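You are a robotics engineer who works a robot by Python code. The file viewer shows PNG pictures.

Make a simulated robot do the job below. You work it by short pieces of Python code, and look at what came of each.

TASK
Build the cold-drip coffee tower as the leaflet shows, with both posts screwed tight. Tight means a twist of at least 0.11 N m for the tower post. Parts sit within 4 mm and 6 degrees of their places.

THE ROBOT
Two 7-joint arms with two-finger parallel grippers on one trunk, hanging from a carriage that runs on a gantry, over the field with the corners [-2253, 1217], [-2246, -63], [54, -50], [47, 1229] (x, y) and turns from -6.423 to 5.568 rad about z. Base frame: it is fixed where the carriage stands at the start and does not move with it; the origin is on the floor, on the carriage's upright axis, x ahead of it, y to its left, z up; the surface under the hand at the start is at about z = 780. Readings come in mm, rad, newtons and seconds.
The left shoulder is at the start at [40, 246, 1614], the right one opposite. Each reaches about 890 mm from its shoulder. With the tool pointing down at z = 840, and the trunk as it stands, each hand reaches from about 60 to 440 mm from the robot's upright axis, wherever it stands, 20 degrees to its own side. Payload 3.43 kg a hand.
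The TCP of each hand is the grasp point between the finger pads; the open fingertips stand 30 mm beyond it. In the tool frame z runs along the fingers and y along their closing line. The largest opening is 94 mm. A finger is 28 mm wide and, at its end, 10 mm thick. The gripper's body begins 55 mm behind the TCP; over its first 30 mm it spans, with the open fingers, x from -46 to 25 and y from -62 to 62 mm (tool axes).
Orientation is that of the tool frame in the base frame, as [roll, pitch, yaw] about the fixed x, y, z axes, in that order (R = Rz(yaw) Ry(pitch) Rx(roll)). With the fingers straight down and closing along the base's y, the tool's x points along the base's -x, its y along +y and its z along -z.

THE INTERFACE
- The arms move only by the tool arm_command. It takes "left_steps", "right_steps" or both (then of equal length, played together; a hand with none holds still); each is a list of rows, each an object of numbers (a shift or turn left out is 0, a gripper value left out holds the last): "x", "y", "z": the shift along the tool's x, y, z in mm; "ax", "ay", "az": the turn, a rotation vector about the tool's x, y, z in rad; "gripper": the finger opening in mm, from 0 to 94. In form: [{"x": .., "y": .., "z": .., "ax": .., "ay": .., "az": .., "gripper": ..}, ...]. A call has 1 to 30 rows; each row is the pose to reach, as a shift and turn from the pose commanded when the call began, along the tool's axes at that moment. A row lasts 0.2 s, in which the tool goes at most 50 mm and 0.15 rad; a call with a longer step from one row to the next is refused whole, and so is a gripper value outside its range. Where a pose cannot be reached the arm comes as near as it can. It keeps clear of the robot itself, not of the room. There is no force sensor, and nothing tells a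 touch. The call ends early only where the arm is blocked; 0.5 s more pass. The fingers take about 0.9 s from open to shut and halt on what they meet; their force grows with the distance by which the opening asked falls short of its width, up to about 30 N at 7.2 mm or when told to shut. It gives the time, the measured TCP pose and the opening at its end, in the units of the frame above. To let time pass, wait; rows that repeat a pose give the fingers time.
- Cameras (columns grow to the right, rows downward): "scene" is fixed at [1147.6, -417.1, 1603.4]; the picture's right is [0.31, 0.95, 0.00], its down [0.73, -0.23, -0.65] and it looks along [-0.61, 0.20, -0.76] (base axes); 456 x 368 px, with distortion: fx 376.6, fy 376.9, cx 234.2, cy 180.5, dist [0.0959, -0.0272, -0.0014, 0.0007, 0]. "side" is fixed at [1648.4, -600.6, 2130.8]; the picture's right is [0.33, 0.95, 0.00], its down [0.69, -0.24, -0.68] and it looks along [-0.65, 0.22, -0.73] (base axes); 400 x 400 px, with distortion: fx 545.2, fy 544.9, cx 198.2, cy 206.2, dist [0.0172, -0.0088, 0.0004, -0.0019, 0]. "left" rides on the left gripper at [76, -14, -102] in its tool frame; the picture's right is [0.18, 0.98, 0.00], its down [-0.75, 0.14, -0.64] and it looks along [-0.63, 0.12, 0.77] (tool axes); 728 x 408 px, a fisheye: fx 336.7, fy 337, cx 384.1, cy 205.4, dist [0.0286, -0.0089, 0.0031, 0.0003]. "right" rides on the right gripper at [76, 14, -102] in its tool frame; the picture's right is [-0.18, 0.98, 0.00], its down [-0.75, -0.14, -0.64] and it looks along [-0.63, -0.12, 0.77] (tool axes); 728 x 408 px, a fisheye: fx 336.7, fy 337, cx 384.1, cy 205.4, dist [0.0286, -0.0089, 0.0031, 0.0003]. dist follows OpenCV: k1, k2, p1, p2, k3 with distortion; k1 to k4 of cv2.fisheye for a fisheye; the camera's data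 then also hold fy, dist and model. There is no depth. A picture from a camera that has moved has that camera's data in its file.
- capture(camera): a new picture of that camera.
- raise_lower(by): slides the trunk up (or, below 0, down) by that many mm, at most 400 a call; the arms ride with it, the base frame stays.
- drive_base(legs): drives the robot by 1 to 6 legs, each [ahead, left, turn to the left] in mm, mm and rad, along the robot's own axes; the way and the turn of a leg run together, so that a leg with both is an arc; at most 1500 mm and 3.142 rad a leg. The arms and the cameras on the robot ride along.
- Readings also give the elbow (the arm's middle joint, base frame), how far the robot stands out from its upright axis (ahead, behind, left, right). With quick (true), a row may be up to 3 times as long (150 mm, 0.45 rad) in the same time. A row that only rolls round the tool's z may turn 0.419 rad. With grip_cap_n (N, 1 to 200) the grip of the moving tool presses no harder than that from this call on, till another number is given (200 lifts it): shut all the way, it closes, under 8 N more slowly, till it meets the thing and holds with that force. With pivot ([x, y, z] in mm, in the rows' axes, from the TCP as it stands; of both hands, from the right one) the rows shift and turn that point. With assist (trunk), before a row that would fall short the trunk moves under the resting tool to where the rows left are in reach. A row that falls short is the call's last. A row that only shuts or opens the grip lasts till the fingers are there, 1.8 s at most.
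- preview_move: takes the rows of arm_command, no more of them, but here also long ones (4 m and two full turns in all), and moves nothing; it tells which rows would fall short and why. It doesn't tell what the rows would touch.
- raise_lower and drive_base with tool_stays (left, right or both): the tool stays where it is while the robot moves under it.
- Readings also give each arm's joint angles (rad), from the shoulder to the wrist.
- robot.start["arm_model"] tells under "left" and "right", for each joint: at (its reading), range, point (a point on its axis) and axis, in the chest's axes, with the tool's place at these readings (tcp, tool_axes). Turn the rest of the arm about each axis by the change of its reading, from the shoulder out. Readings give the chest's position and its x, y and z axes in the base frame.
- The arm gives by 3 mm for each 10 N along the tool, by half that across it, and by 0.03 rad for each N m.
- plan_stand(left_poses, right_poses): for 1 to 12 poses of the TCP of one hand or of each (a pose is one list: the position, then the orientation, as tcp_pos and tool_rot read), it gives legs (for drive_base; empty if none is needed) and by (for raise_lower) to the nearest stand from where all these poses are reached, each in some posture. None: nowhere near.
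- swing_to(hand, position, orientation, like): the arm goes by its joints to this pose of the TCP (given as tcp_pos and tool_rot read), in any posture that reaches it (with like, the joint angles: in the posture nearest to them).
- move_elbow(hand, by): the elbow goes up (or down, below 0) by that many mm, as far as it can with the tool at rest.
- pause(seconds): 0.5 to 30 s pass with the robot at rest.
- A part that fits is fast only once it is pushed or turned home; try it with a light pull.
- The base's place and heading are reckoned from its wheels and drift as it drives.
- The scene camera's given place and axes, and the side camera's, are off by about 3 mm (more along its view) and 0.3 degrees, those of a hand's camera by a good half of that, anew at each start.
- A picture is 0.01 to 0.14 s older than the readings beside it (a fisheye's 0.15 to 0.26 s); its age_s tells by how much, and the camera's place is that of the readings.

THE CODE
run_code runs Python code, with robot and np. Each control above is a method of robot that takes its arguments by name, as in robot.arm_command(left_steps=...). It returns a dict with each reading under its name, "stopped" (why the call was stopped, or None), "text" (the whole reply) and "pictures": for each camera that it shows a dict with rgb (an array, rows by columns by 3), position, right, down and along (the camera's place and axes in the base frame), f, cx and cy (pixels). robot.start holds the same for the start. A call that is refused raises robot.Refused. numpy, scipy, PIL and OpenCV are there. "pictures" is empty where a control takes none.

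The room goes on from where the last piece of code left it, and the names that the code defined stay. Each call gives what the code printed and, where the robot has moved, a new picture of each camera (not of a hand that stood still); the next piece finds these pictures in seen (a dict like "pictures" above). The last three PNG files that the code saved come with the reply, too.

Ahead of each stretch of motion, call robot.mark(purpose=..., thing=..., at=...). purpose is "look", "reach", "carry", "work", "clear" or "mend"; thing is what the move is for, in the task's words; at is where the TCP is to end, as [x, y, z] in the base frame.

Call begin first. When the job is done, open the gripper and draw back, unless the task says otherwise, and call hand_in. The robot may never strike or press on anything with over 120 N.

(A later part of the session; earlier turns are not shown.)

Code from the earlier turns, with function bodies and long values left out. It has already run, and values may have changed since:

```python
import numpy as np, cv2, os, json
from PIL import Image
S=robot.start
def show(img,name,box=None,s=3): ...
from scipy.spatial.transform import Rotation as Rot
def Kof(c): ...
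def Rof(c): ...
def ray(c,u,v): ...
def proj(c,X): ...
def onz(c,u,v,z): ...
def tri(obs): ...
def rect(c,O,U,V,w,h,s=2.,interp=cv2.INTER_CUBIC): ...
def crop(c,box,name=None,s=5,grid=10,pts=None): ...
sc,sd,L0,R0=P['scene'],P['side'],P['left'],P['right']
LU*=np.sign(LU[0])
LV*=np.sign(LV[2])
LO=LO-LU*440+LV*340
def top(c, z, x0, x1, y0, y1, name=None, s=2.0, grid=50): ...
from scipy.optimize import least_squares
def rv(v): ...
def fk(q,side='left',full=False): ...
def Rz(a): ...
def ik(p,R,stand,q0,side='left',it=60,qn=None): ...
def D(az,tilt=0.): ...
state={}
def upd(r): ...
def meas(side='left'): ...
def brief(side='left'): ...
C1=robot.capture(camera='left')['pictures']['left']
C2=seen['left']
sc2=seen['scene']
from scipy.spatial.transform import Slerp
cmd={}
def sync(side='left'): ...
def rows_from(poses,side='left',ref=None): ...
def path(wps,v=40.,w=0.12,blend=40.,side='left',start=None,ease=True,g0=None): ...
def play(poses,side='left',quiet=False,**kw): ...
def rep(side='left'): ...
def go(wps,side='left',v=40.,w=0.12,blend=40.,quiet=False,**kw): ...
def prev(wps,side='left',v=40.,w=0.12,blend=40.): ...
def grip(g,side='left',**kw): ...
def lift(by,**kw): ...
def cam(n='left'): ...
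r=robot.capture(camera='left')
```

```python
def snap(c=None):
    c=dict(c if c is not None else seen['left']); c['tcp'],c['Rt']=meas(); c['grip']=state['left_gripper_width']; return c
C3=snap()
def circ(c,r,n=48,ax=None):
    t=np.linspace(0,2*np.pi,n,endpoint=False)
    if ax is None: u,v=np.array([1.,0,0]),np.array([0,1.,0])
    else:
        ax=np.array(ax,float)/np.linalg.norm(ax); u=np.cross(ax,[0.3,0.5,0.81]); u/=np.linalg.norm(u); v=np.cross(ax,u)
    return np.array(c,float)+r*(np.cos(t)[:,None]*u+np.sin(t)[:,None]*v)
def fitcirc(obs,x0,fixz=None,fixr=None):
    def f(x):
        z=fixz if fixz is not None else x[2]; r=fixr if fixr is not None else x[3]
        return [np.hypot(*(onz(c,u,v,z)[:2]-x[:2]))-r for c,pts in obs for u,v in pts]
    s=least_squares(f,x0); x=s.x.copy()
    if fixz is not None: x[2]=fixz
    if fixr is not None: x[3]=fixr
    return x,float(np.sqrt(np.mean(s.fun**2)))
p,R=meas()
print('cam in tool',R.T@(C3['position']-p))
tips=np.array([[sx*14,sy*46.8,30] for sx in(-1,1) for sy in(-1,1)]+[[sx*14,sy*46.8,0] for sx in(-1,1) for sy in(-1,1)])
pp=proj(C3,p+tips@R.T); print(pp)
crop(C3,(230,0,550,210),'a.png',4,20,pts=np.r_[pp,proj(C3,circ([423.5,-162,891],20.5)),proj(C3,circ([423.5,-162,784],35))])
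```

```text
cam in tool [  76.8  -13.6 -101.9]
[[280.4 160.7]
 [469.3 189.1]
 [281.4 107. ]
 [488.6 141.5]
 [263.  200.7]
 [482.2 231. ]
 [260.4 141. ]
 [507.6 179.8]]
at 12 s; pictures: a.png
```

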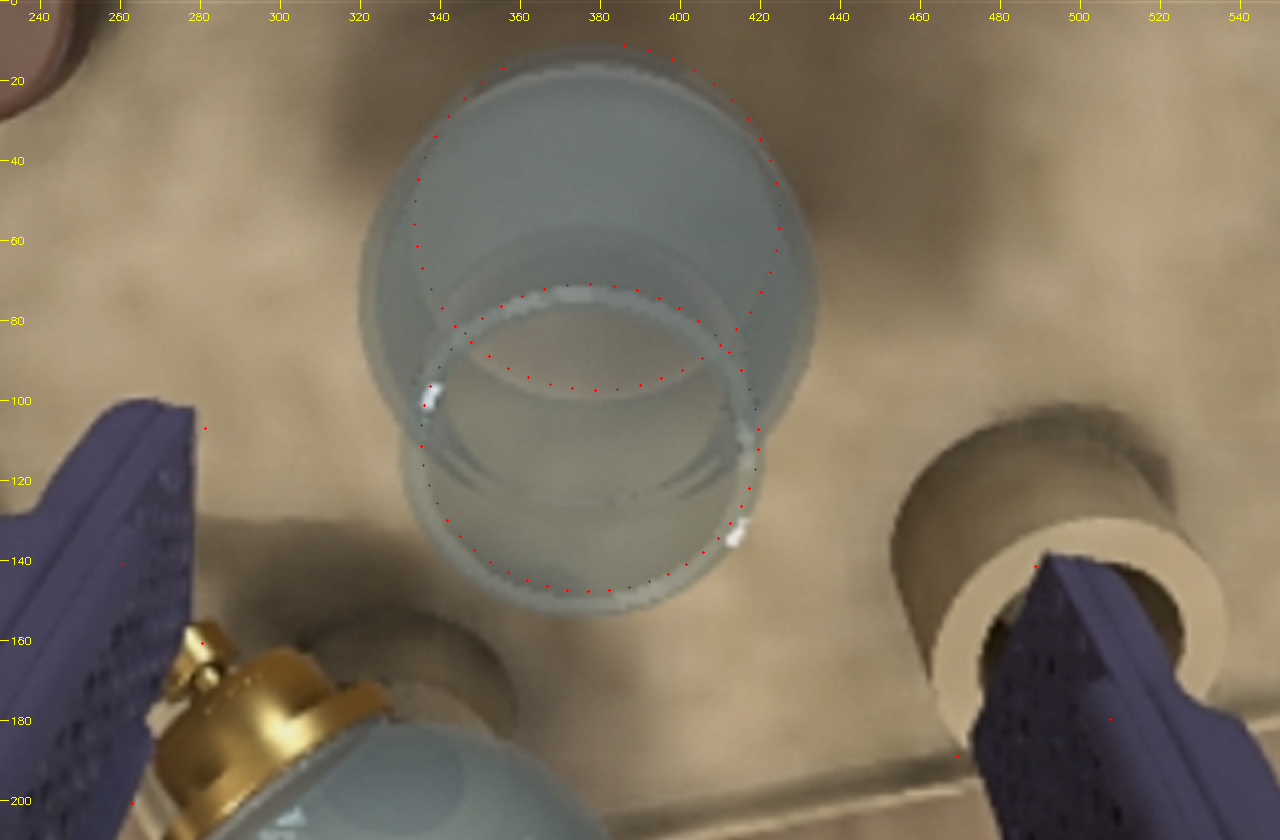

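```python
tippx=np.array([[277.3,155.3],[473,184.3],[278.6,102],[492,138.3]])
def camfix(c,e):
    # e: shift (mm, tool axes) and turn (rad, tool axes) of the true camera from its given place
    c=dict(c); Rc=Rof(c); Rt=Rc.T@RC0   # tool axes as the camera's data give them
    dR=Rt@rv(e[3:6])@Rt.T
    c['position']=np.array(c['position'])+Rt@e[:3]; c['right'],c['down'],c['along']=(dR@Rc.T).T
    return c
RC0=Rof(C3)@C3['Rt']; print(RC0.round(4).tolist()); print((Rof(L0)@Rot.from_euler('xyz',S['left_tool_rot']).as_matrix()).round(4).tolist())
ctool=dict(C3); ctool['position']=np.array([76.5,-13.6,-102.]); ctool['right'],ctool['down'],ctool['along']=RC0
def f(x):
    c=camfix(ctool,x[:6]); T=np.array([[sx*(14+x[8]),sy*(46.8+x[6]),30+x[7]] for sx in(-1,1) for sy in(-1,1)])
    return np.r_[(proj(c,T)-tippx).ravel()/0.4,x[:3]/1.2,x[3:6]/0.0022,x[6]/1.,x[7]/1.,x[8]/0.7]
s=least_squares(f,np.zeros(9)); print(s.x[:3],s.x[3:6]*1000,s.x[6:],s.fun[:8]*0.4)
E=s.x[:6].copy()
rim3=[(330,112),(421,110),(376,71),(376,154),(343,141),(408,142),(342,83),(409,82)]
rim2=[(352.5,52),(404.3,52),(378,26.3),(378,79),(360,71),(397,71)]
for e in (np.zeros(6),E):
    print(fitcirc([(camfix(C3,e),rim3),(camfix(C2,e),rim2)],[423,-162,891,21]))
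```

```text
[[0.1823, 0.9832, -0.0003], [-0.7525, 0.1393, -0.6437], [-0.6329, 0.1176, 0.7653]]
[[0.1839, 0.9829, 0.0028], [-0.7532, 0.1427, -0.6421], [-0.6316, 0.1159, 0.7666]]
[-1.7  0.1 -0.3] [-0.4 -0.8 -0.3] [ 1.4  0.2 -0.4] [ 0.3 -0.3 -0.1  0.4 -0.2  0.3  0.  -0.3]
(array([ 422.3, -162. ,  897.5,   21.3]), 0.5926425743992598)
(array([ 424.2, -162.7,  897.5,   21.3]), 0.6080554785275261)
at 12 s; pictures: none, as the robot has not moved
```

```python
sync()
robot.mark(purpose='reach',thing='carafe',at=[424.2,-162.7,907])
go([([425,-162.7,925],D(155.5),62),([424.2,-162.7,907],D(155.5),62)],v=14,blend=10)
Ca=snap(cam())
grip(0,grip_cap_n=18)
```

```text
NOTE None ["left joints allow a turn about the tool's z of: [5.585, -1.745]"]
t 12.9 tcp [ 423.9 -163.1  906.4] meas-cmd [-0.3 -0.4 -0.6] rot err mrad [ 4.9  2.1 -1. ] grip 61.8 q [-0.454, -0.089, 0.188, 1.894, -0.017, -1.435, 0.527] chest z 1493.1
NOTE None ["left joints allow a turn about the tool's z of: [5.585, -1.745]"]
t 14.4 tcp [ 423.6 -163.   906.6] meas-cmd [-0.6 -0.3 -0.4] rot err mrad [ 2.2  3.4 -1. ] grip 43.7 q [-0.456, -0.096, 0.194, 1.895, -0.021, -1.433, 0.522] chest z 1493.1
at 14 s; pictures: scene, left, side
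```

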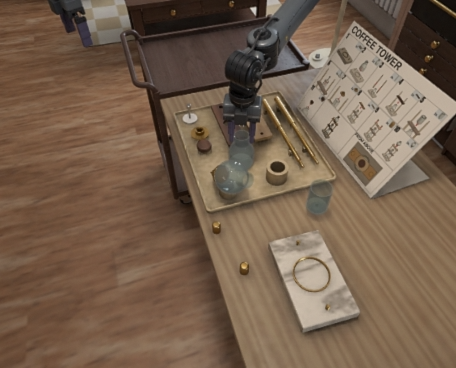

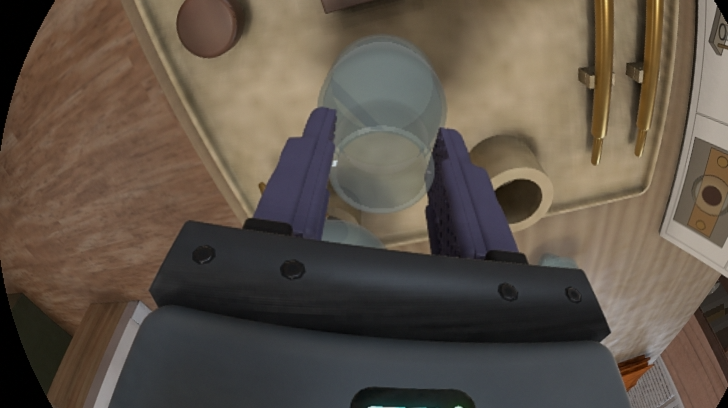

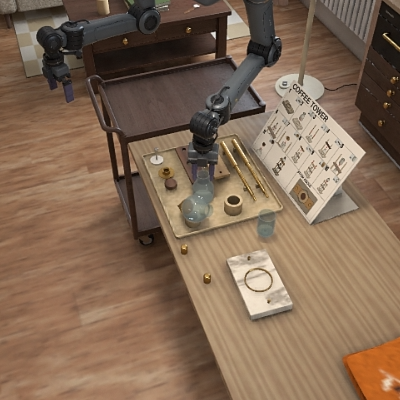

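```python
def play(poses,side='left',quiet=False,**kw):
    for i in range(0,len(poses),30):
        ch=poses[i:i+30]
        r=upd(robot.arm_command(**{side+'_steps':rows_from(ch,side)},**kw))
        cmd[side]=(np.array(ch[-1][0],float),ch[-1][1])
        extra=[l for l in r['text'].split('\n') if l.split(':')[0] not in S and 'joints allow' not in l]
        if extra or r['stopped']: print('NOTE',r['stopped'],extra)
        if r['stopped'] or any('short' in e for e in extra): raise RuntimeError('move fell short')
    if not quiet: rep(side)
    return r
def still(t=0.3):
    import time; time.sleep(t)
    return snap(cam())
Cg=snap()
wps=[([424,-162,1040],D(150),None),([560,-140,1060],D(140),None),([700,-127,1035],D(125),None)]
prev(wps+[([822,-127,985],D(90),None),([822,-127,925],D(90),None)])
robot.mark(purpose='carry',thing='carafe',at=[822,-127,927])
go(wps)
C4=still()
go([([815,-127,1000],D(92),None),([822,-127,975],D(90),None)],blend=20)
```

```text
19 every row is in reach
t 19.3 tcp [ 703.4 -126.5 1034.6] meas-cmd [ 3.4  0.5 -0.4] rot err mrad [-4.4 -2.4  5.3] grip 43.5 q [0.3, 1.382, -0.731, 1.553, -1.138, -0.171, 1.803] chest z 1496.9
t 21.1 tcp [ 821.2 -127.6  974.6] meas-cmd [-0.8 -0.6 -0.4] rot err mrad [ 1.  -3.6 -0.8] grip 43.5 q [0.707, 1.028, -0.935, 0.621, -1.154, -0.12, 0.576] chest z 1496.9
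at 21 s; pictures: scene, left, side
```

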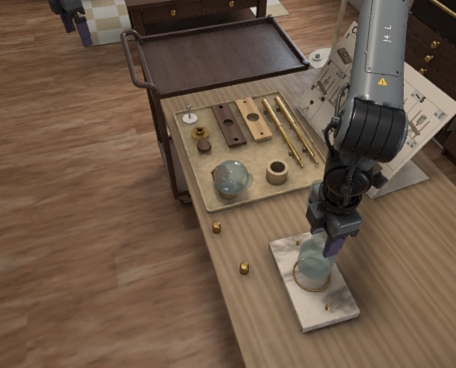

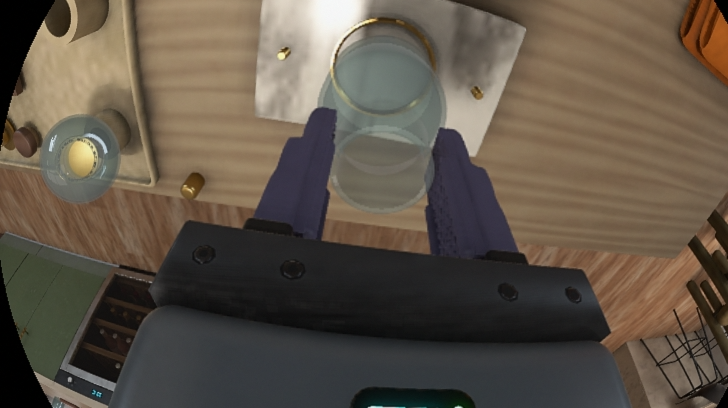

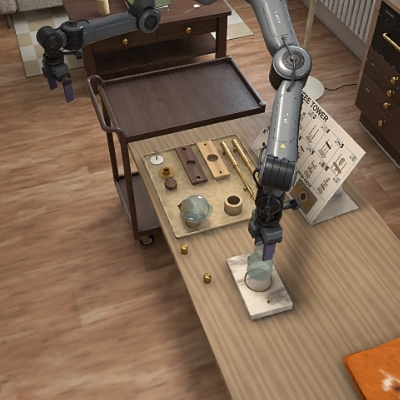

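```python
C5=snap(); sc3=seen['scene']; sd3=seen['side']
crop(C5,(245,0,535,170),'a.png',5,20)
show(C4['rgb'],'b.png',None,2)
crop(sc3,(170,85,345,245),'c.png',7,10)
for c in (C3,Ca,Cg,C4,C5): print(c['Rt'].T@(c['position']-c['tcp']), Rot.from_matrix(RC0.T@Rof(c)@c['Rt']).as_rotvec()*1000, c['age_s'])
```

```text
[  76.8  -13.6 -101.9] [ 0.  0. -0.] 0.205
[  78.5  -12.8 -101.5] [-0.4 -3.2  2.3] 0.207
[  76.7  -13.  -101.4] [-1.3 -1.7  1.2] 0.205
[  76.9  -16.1 -103.2] [-1.4 -4.   3. ] 0.211
[  77.6  -13.2 -102.3] [-1.2 -3.5  0.2] 0.212
at 21 s; pictures: a.png, b.png, c.png
```

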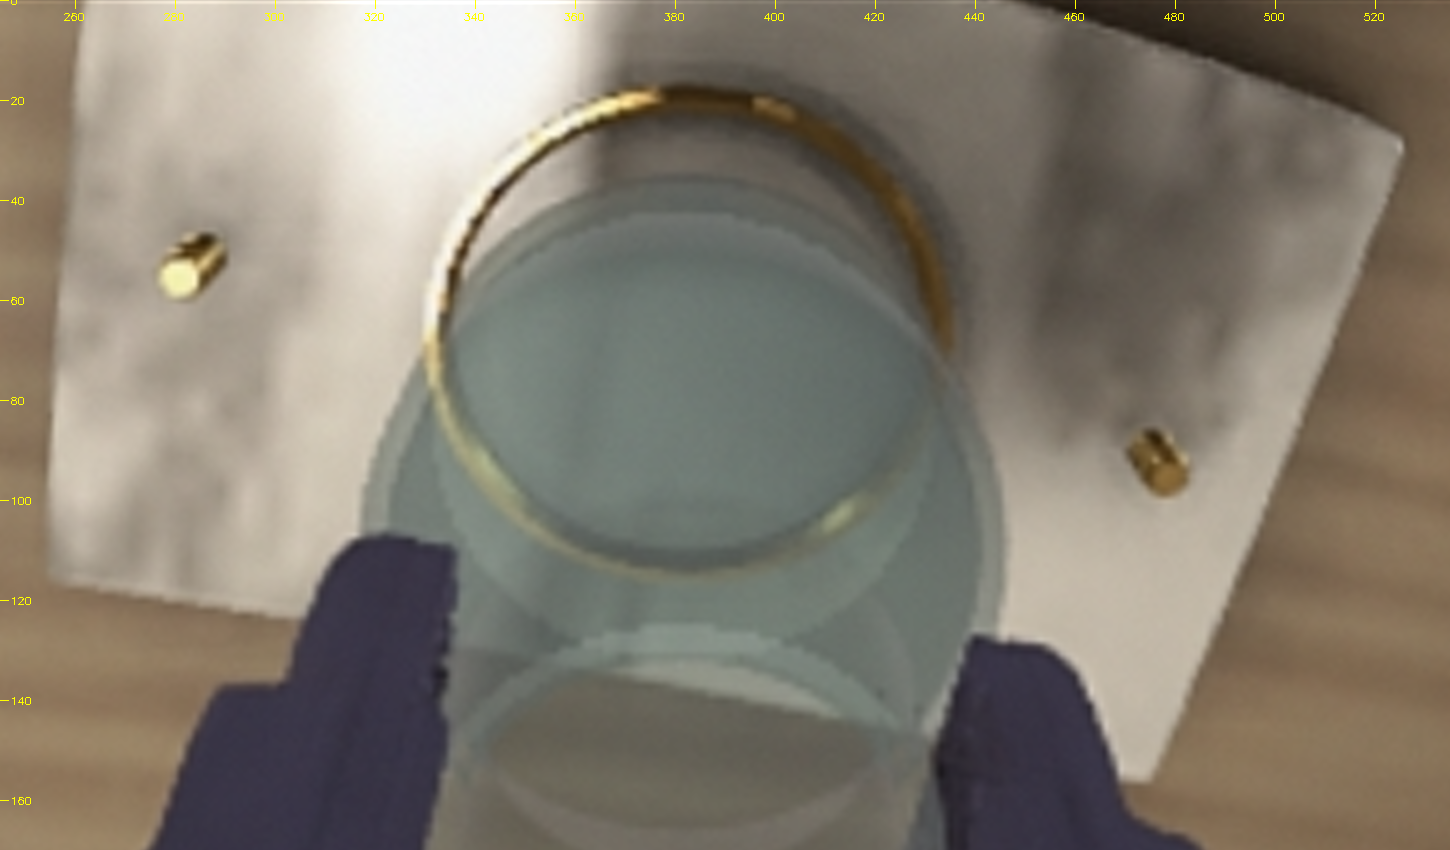

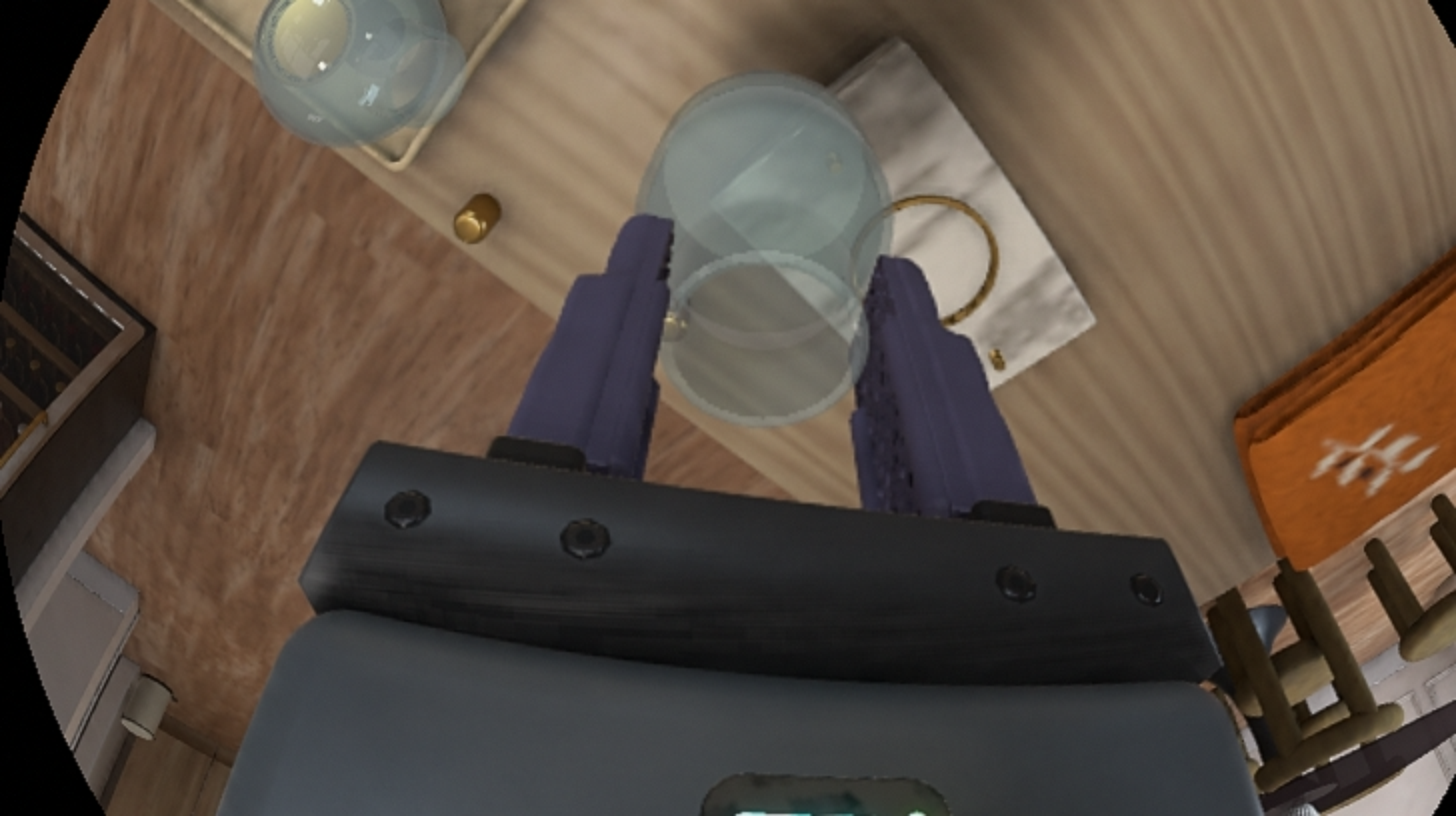

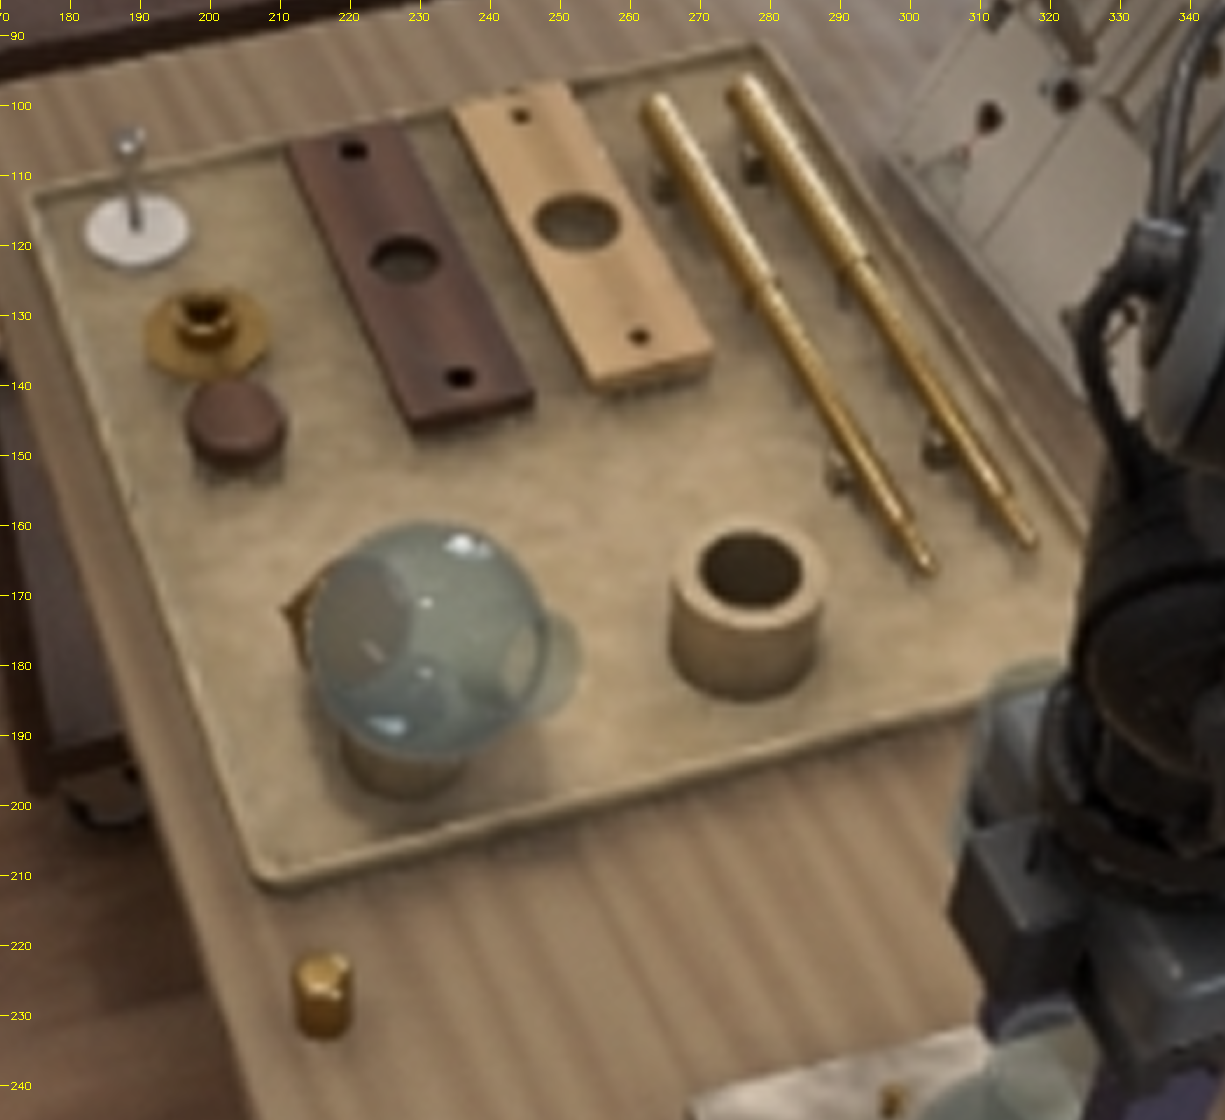

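```python
def mount_of(c): return c['Rt'].T@(c['position']-c['tcp']), Rof(c)@c['Rt']
L0s=dict(L0); L0s['tcp']=np.array(S['left_tcp_pos']); L0s['Rt']=Rot.from_euler('xyz',S['left_tool_rot']).as_matrix()
samples=[L0s,C3,Cg,C5]
def meanmount():
    ms=[mount_of(c) for c in samples]
    return np.mean([m[0] for m in ms],0),Rot.from_matrix(np.array([m[1] for m in ms])).mean().as_matrix()
MP,MR=meanmount(); print(MP,MR.round(4).tolist())
ct=camfix(ctool,E); TP,TR=ct['position'].copy(),Rof(ct)
def toolpose(c,wcam=0.5):
    Rb=Rof(c).T@MR; pb=np.array(c['position'])-Rb@MP
    if 'tcp' not in c: return pb,Rb
    R=Rot.from_matrix(np.array([Rb,c['Rt']])).mean([wcam,1-wcam]).as_matrix()
    return wcam*pb+(1-wcam)*c['tcp'],R
def fx(c,wcam=0.5):
    p,R=toolpose(c,wcam); d=dict(c); d['position']=p+R@TP; d['right'],d['down'],d['along']=TR@R.T; d['P']=p; d['R']=R
    return d
def tiles(items,name,half=12,s=12,cols=4):
    ims=[]
    for c,u,v in items:
        u=int(round(u));v=int(round(v)); ims.append(crop(c,(u-half,v-half,u+half,v+half),None,s,5 if half<=16 else 10))
    while len(ims)%cols: ims.append(np.zeros_like(ims[0]))
    Image.fromarray(np.vstack([np.hstack(ims[i:i+cols]) for i in range(0,len(ims),cols)])).save(name)
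tiles([(C5,283,53),(C5,477,93),(C4,498,180),(C4,417,80),(C2,453,244),(C4,449,22),(C4,546,161),(C2,410,232),(C5,523,29),(C5,256,115),(C5,474,154),(L0,284,215)],'a.png',12,14)
```

```text
[  77.2  -13.2 -101.9] [[0.183, 0.9831, 0.0009], [-0.7534, 0.1408, -0.6423], [-0.6315, 0.1169, 0.7665]]
at 21 s; pictures: a.png
```

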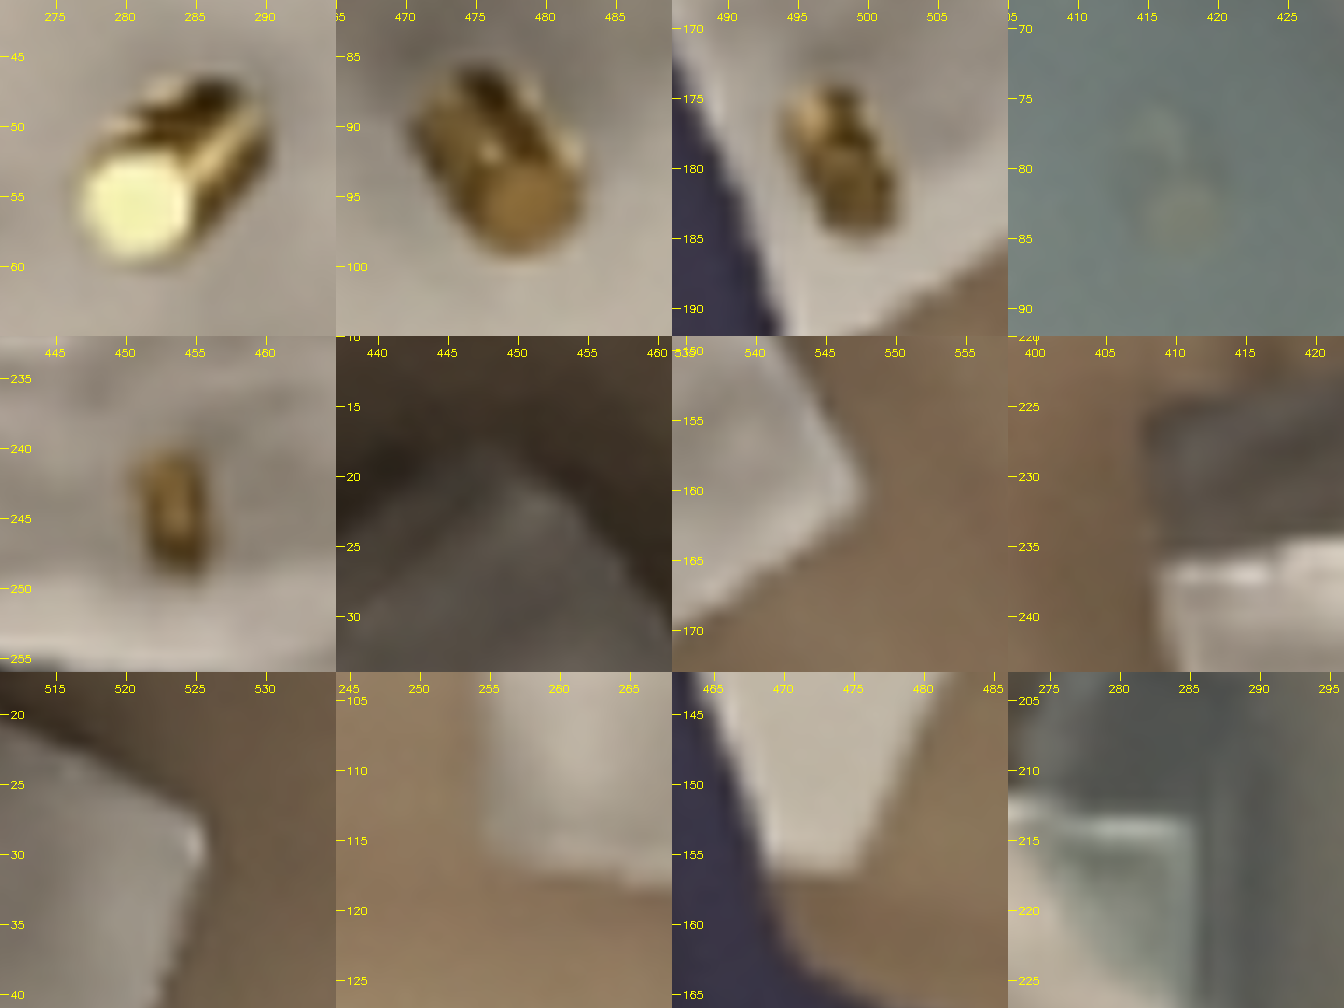

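```python
c2=fx(C2,1); c4=fx(C4,1); c5=fx(C5)
for k,o in {'nearTop':[(c5,280.8,55.6),(c4,417.6,83.7),(c2,453.7,247.6)],'nearBot':[(c5,286.2,50.2),(c4,415.5,78),(c2,453.1,241.3)],
 'farTop':[(c5,478.8,95.7),(c4,499.4,183)],'farBot':[(c5,474.3,89.4),(c4,496.7,176.5)],
 'far+y':[(c5,526,28.2),(c4,548.3,161.5)],'near-y':[(c5,254.6,116.7),(c2,408.3,236.2)]}.items():
    print(k,*tri(o))
for z in (803,815):
    print(z,onz(c5,280.8,55.6,z),onz(c5,478.8,95.7,z),onz(c5,286.2,50.2,z),onz(c5,474.3,89.4,z))
print('stud dia',np.linalg.norm(onz(c5,276.8,55.6,816)-onz(c5,284.8,55.6,816)))
ringpts=[(383,19.5),(360,25.3),(341,42),(331.5,68),(337,88),(350,104),(382,113.5),(412,104),(432,66),(426,42),(404,23.5)]
print(fitcirc([(c5,ringpts)],[822,-127,805,42],fixz=806))
print(c5['P'])
```

```text
nearTop [ 744.9 -128.5  825.2] [2.3, 3.9, 2.3]
nearBot [ 744.8 -127.9  811.4] [1.5, 2.8, 1.6]
farTop [ 897.7 -132.   835.9] [1.5, 1.5]
farBot [ 896.5 -131.4  824.6] [1.7, 1.7]
far+y [919.3 -71.2 828.7] [1.3, 1.3]
near-y [ 716.1 -192.3  809.3] [0.0, 0.0]
803 [ 736.9 -135.1  803. ] [ 909.3 -141.   803. ] [ 741.3 -129.9  803. ] [ 903.5 -136.3  803. ]
815 [ 740.  -131.5  815. ] [ 904.9 -137.2  815. ] [ 744.2 -126.5  815. ] [ 899.3 -132.7  815. ]
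stud dia 6.619497677519315
(array([ 822.1, -134. ,  806. ,   41.1]), 0.572387952545803)
[ 821.2 -127.3  974.7]
at 21 s; pictures: none, as the robot has not moved
```

```python
zb=c5['P'][2]-123
print(fitcirc([(c5,[(333.5,77),(382,42.3),(433,83),(350,52),(415,54),(345,110),(415,115)])],[822,-127,zb,33],fixz=zb+4))
def goto(p,R,g=None,via=(),**kw):
    """aim so that the measured pose ends at p,R, given the present offset"""
    return go(list(via)+[(np.array(p,float),R,g)],**kw)
goto([822.3,-133.3,940],D(90),v=15)
C6=still(0.5); c6=fx(C6)
crop(C6,(245,0,535,190),'a.png',5,20)
```

```text
(array([ 821.9, -131.7,  855.7,   32.6]), 1.2244187777734243)
t 22.3 tcp [ 822.5 -131.7  939. ] meas-cmd [ 0.2  1.6 -1. ] rot err mrad [-1.  -1.6  0.2] grip 43.5 q [0.834, 0.822, -1.014, 0.185, -1.096, -0.059, 0.358] chest z 1493.1
at 22 s; pictures: scene, left, side, a.png
```

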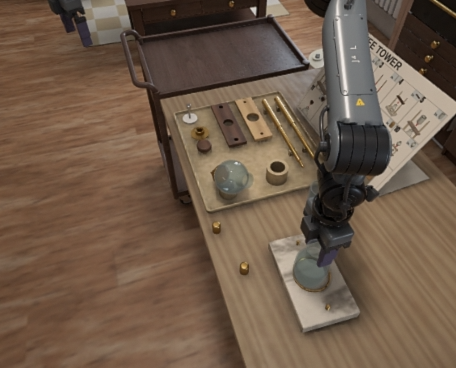

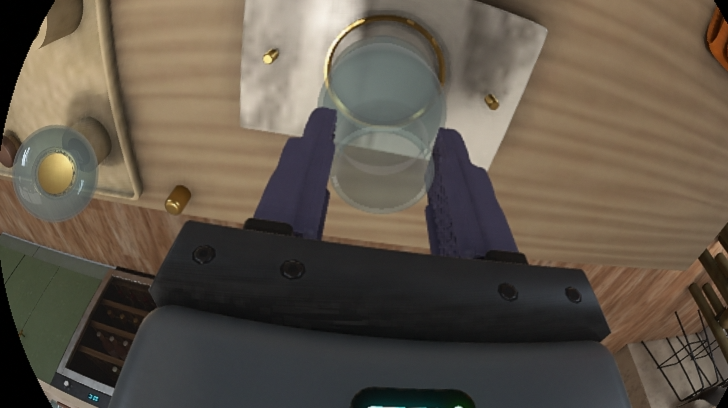

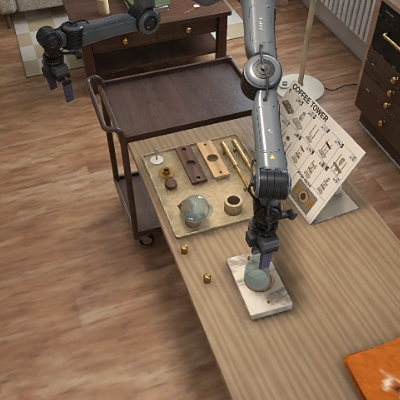

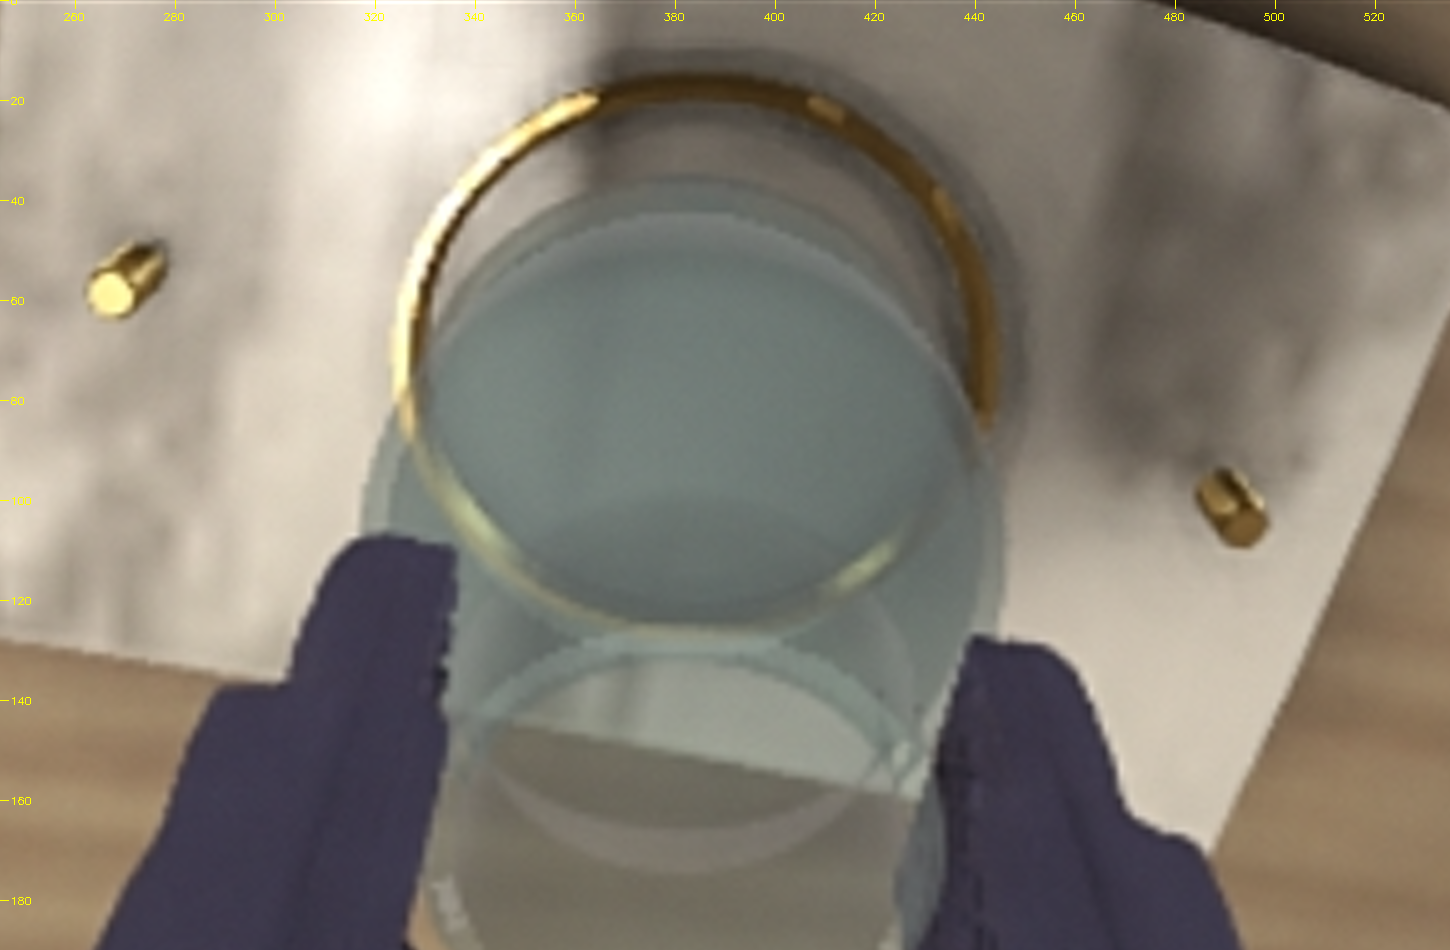

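```python
print(c6['P'],Rot.from_matrix(c6['R']@D(90).T).as_rotvec()*1000)
ring6=[(385,17.3),(357,22.5),(337,41),(327,72),(331,94),(347,114),(383,126.5),(418,115),(441.5,78),(433,42),(410,22)]
for z in (803,806): print(fitcirc([(c6,ring6)],[822,-127,805,42],fixz=z),fitcirc([(c5,ringpts)],[822,-127,805,42],fixz=z))
print(fitcirc([(c6,ring6),(c5,ringpts)],[822,-127,805,42]))
print(tri([(c6,267.3,59),(c5,280.8,55.6)]),tri([(c6,494.3,105.3),(c5,478.8,95.7)]))
Pc=c6['P']
pts=np.r_[proj(c6,circ(Pc+[0,0,-9],21.8)),proj(c6,circ(Pc+[0,0,-123],35)),proj(c6,circ(Pc+[0,0,-70],35))]
crop(C6,(300,10,470,225),'a.png',5,20,pts=pts)
ca=fx(Ca,1); c3=fx(C3)
crop(C3,(300,0,470,175),'b.png',5,20,pts=np.r_[proj(c3,circ([424.2,-162.7,897.5],21.8)),proj(c3,circ([424.2,-162.7,784],35)),proj(c3,circ([424.2,-162.7,837],35))])
```

```text
[ 821.6 -132.2  939.4] [-0.2 -2.2  0.5]
(array([ 822.7, -133.4,  803. ,   42.3]), 0.4396951421236247) (array([ 822.3, -134.9,  803. ,   41.6]), 0.5787208734840813)
(array([ 822.5, -132.5,  806. ,   41.8]), 0.43416880136168545) (array([ 822.1, -134. ,  806. ,   41.1]), 0.572387952545803)
(array([ 821.6, -129.7,  817.5,   39.6]), 0.8409260589512143)
(array([ 738.5, -131.9,  810.5]), [1.0, 1.0]) (array([ 901.6, -133. ,  824.5]), [1.1, 1.1])
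at 22 s; pictures: a.png, b.png
```

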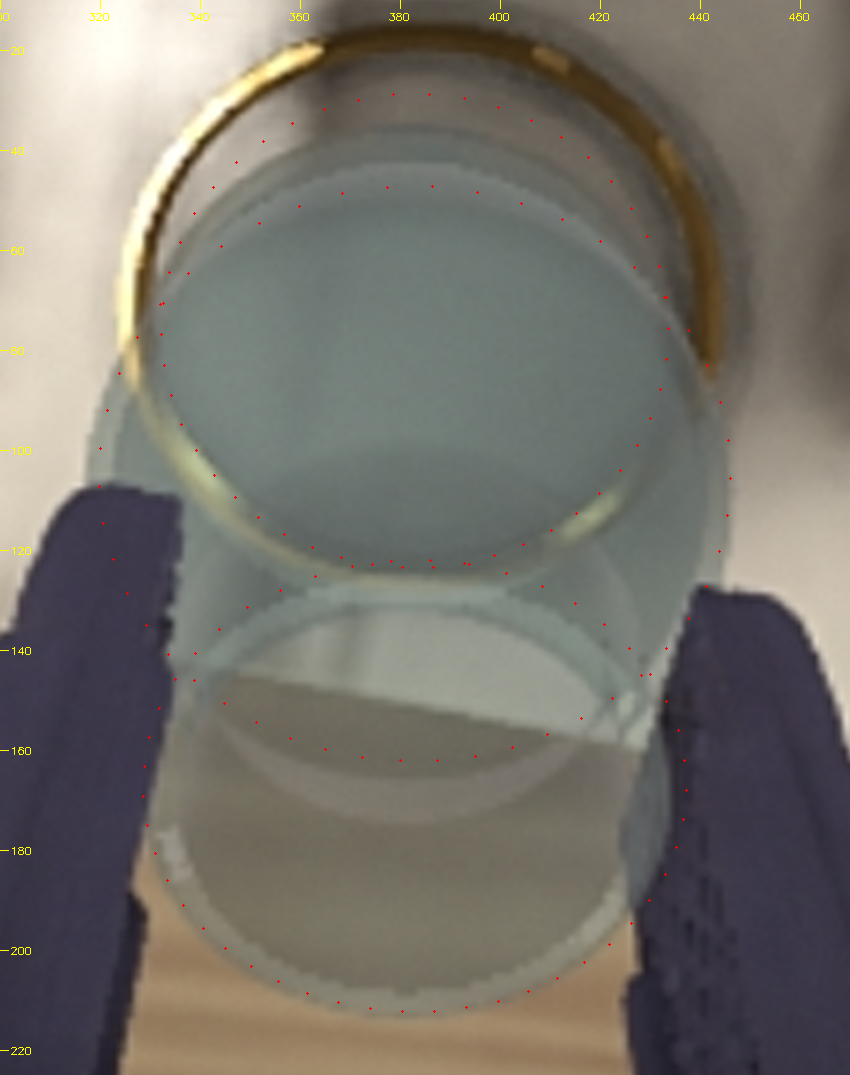

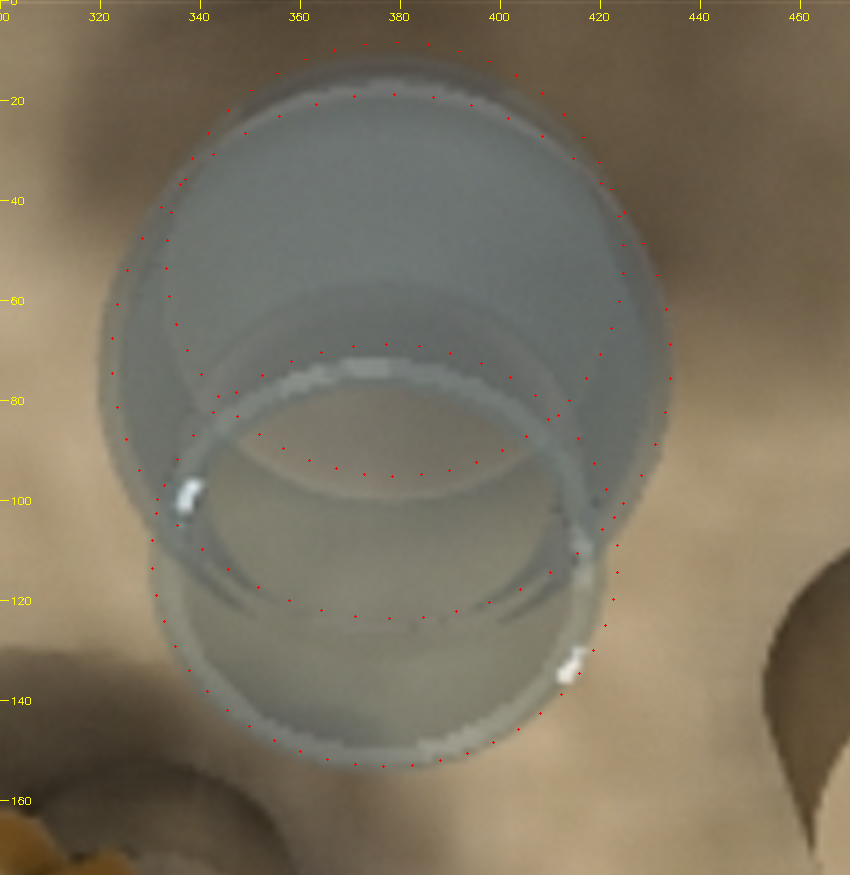

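```python
cg=fx(Cg); print(cg['P'],c3['P'])
rimg=[(381,125),(381,213.5),(434,168),(347,200),(417,198)]
rim3=[(376,71.3),(376,154.2),(330,112),(421,112),(343,141),(408,142)]
print('rim',fitcirc([(cg,rimg),(c3,rim3),(c2,rim2)],[423,-162,891,21]))
for z in(890,894,898): print(z,fitcirc([(cg,rimg)],[423,-162,891,21],fixz=z),fitcirc([(c3,rim3)],[423,-162,891,21],fixz=z),fitcirc([(c2,rim2)],[423,-162,891,21],fixz=z))
flo_g=[(381,128.5),(345,113),(415,115),(333.5,80)]
flo_3=[(379,99.8),(352,91),(405,91)]
flo_2=[(379,60.3),(347.5,29),(411,29),(356,51),(402,51)]
for z in(784,790): print(z,fitcirc([(cg,flo_g+[(381,42)])],[423,-162,891,21],fixz=z),fitcirc([(c3,flo_3+[(378,15.3)])],[423,-162,891,21],fixz=z),fitcirc([(c2,flo_2)],[423,-162,891,21],fixz=z))
s_=seen['scene']
crop(s_,(280,225,345,305),'a.png',12,10,pts=np.r_[proj(s_,circ([823,-129,805],41.5)),proj(s_,circ([823,-129,816],35))])
```

```text
[ 423.9 -163.   906.3] [ 434.6 -162.5  940. ]
rim (array([ 426.2, -163.7,  894.7,   21.5]), 0.6779289792324568)
890 (array([ 429. , -165.1,  890. ,   22.3]), 0.6671218580350481) (array([ 428.2, -164.5,  890. ,   22.5]), 0.1089739479197604) (array([ 427.6, -163.4,  890. ,   21.6]), 0.6275102283696516)
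894 (array([ 426.4, -164.4,  894. ,   21.6]), 0.6446938593106226) (array([ 426.4, -164. ,  894. ,   21.9]), 0.10611582094049182) (array([ 426.6, -163.1,  894. ,   21.3]), 0.6183100552312027)
898 (array([ 423.7, -163.7,  898. ,   20.8]), 0.6222658605972415) (array([ 424.6, -163.4,  898. ,   21.3]), 0.10325769397507087) (array([ 425.7, -162.8,  898. ,   21. ]), 0.609109882136292)
784 (array([ 429. , -166.2,  784. ,   32.6]), 0.24453580126784225) (array([ 428.5, -164.2,  784. ,   34.3]), 0.18214954557851762) (array([ 428.2, -163.8,  784. ,   34.6]), 0.10484288364487773)
790 (array([ 426.9, -165.6,  790. ,   31.7]), 0.2380142720968002) (array([ 427. , -163.7,  790. ,   33.5]), 0.17792188297586176) (array([ 427.2, -163.5,  790. ,   34.1]), 0.10318233685827105)
at 22 s; pictures: a.png
```

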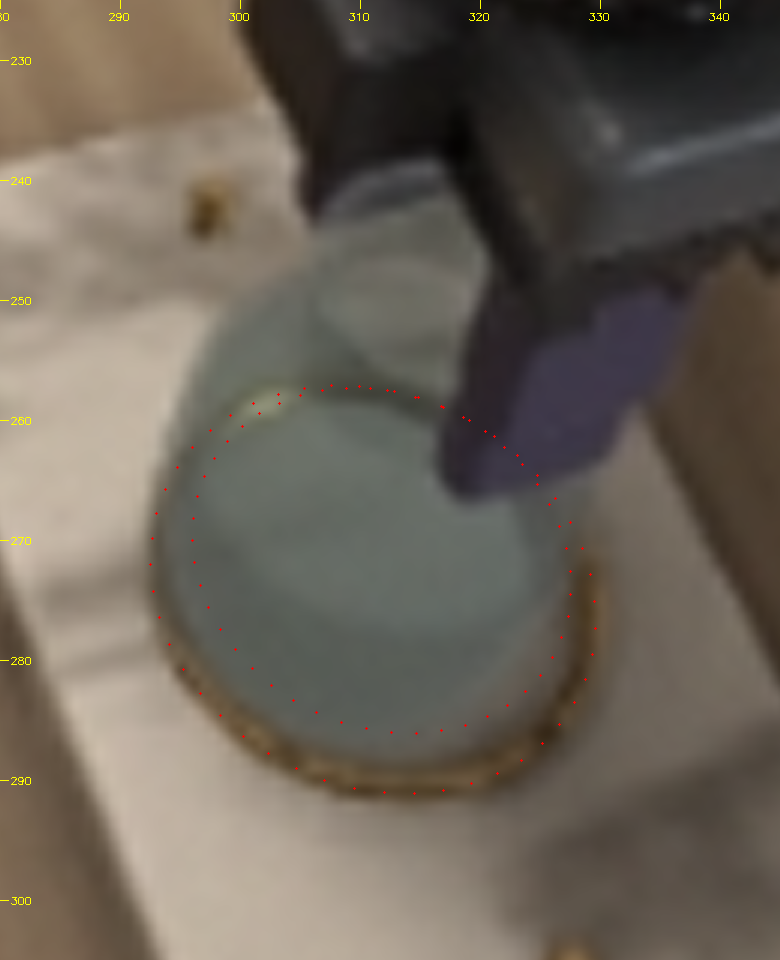

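```python
robot.mark(purpose='carry',thing='carafe',at=[822.5,-129.8,924])
goto([822.7,-129.8,924],D(90),via=[([822.7,-129.8,935],D(90),None)],v=5,blend=2)
C7=still(0.4); c7=fx(C7); print(c7['P'])
s_=cam('scene')
crop(s_,(280,225,345,305),'a.png',12,10,pts=np.r_[proj(s_,circ([823,-129,803],35.5))])
crop(C7,(245,0,535,190),'b.png',5,20)
```

```text
t 23.6 tcp [ 823.5 -129.4  927.5] meas-cmd [0.8 0.4 3.5] rot err mrad [ 1.   4.6 -2.8] grip 43.8 q [0.881, 0.812, -1.543, 0.241, -0.981, 0.332, 0.668] chest z 1493.2
[ 822.7 -129.8  928.5]
at 24 s; pictures: scene, left, side, a.png, b.png
```

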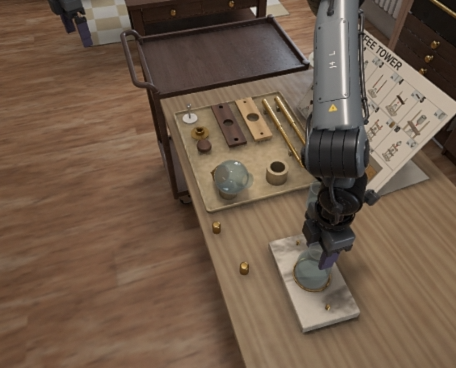

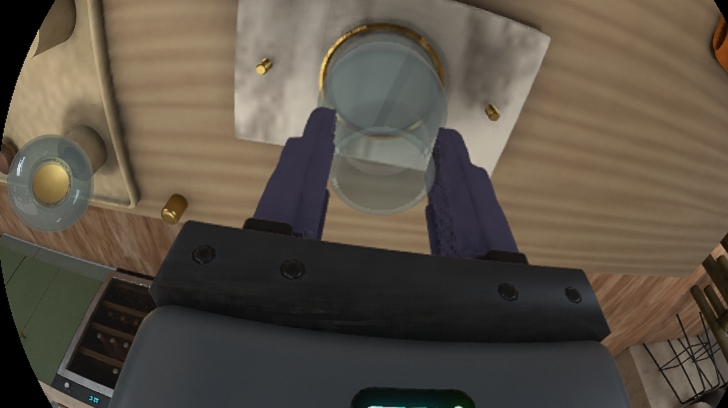

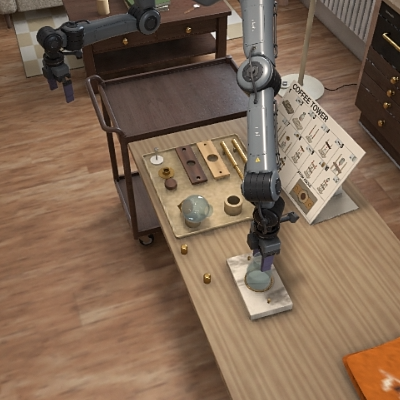

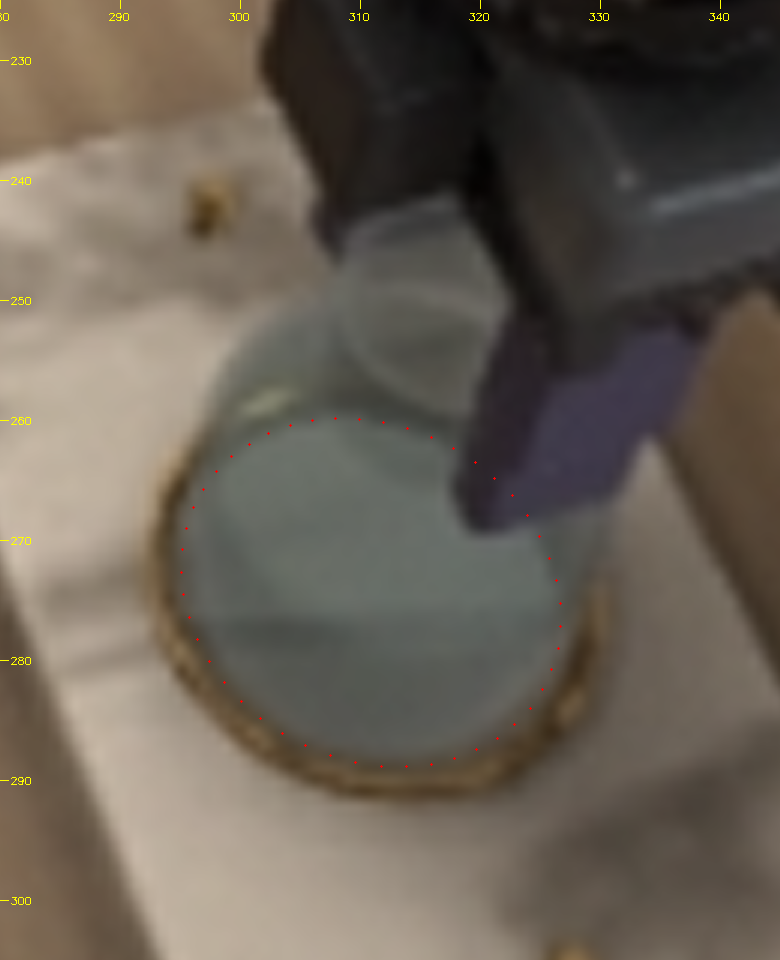

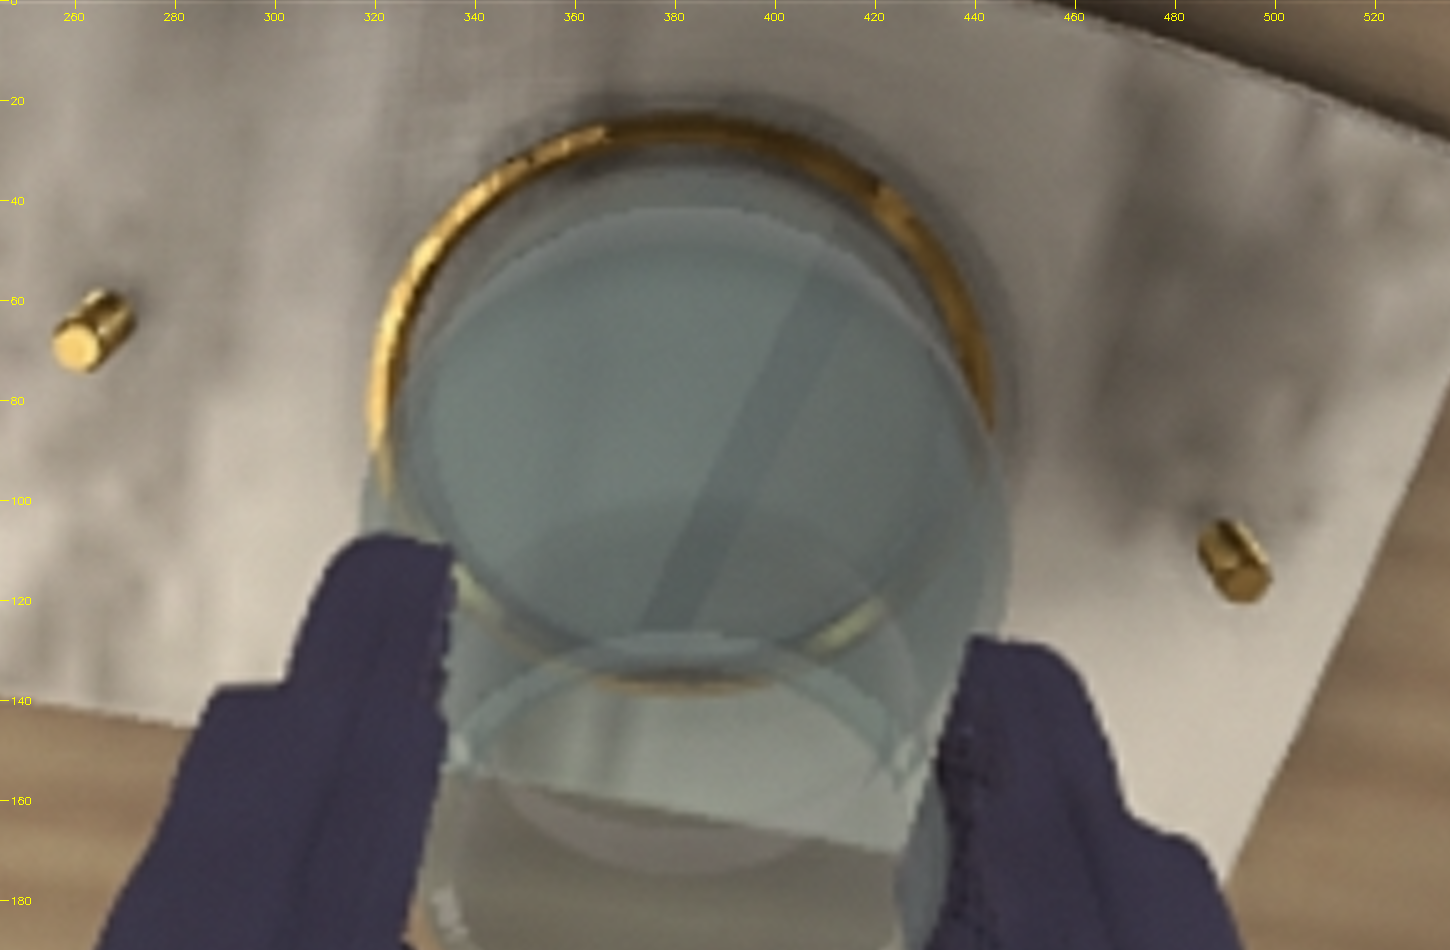

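```python
samples.append(C7)
print('posts',[onz(sc,u,v,802) for u,v in[(263,99),(279,126),(303,166.5),(275.7,96),(292,122.5),(317.5,162.8)]])
print('hand',onz(c3,580.3,133,802),onz(c3,621,126,802),onz(c2,531,83,802),onz(c2,564,79,802))
robot.mark(purpose='clear',thing='carafe',at=[822,-130,985])
p,R=cmd['left']
play([(p+[0,0,3],R,62),(p+[0,0,4],R,62)],quiet=True,grip_cap_n=200)
wps=[([822,-130,985],D(90),62),([600,-60,1010],D(50,-5),40),([400,-7,930],D(5,-30),30),([345,-7,872],D(0,-35),30)]
prev(wps)
```

```text
posts [array([189.1,  -6.3, 802. ]), array([331.7,  -5.9, 802. ]), array([513.3,  -5.9, 802. ]), array([187.4,  40.4, 802. ]), array([329.3,  39.5, 802. ]), array([512.9,  39.6, 802. ])]
hand [519.   -3.7 802. ] [518.7  41.3 802. ] [516.5  -4.  802. ] [517.2  39.8 802. ]
19 every row is in reach
at 25 s; pictures: scene, left, side
```

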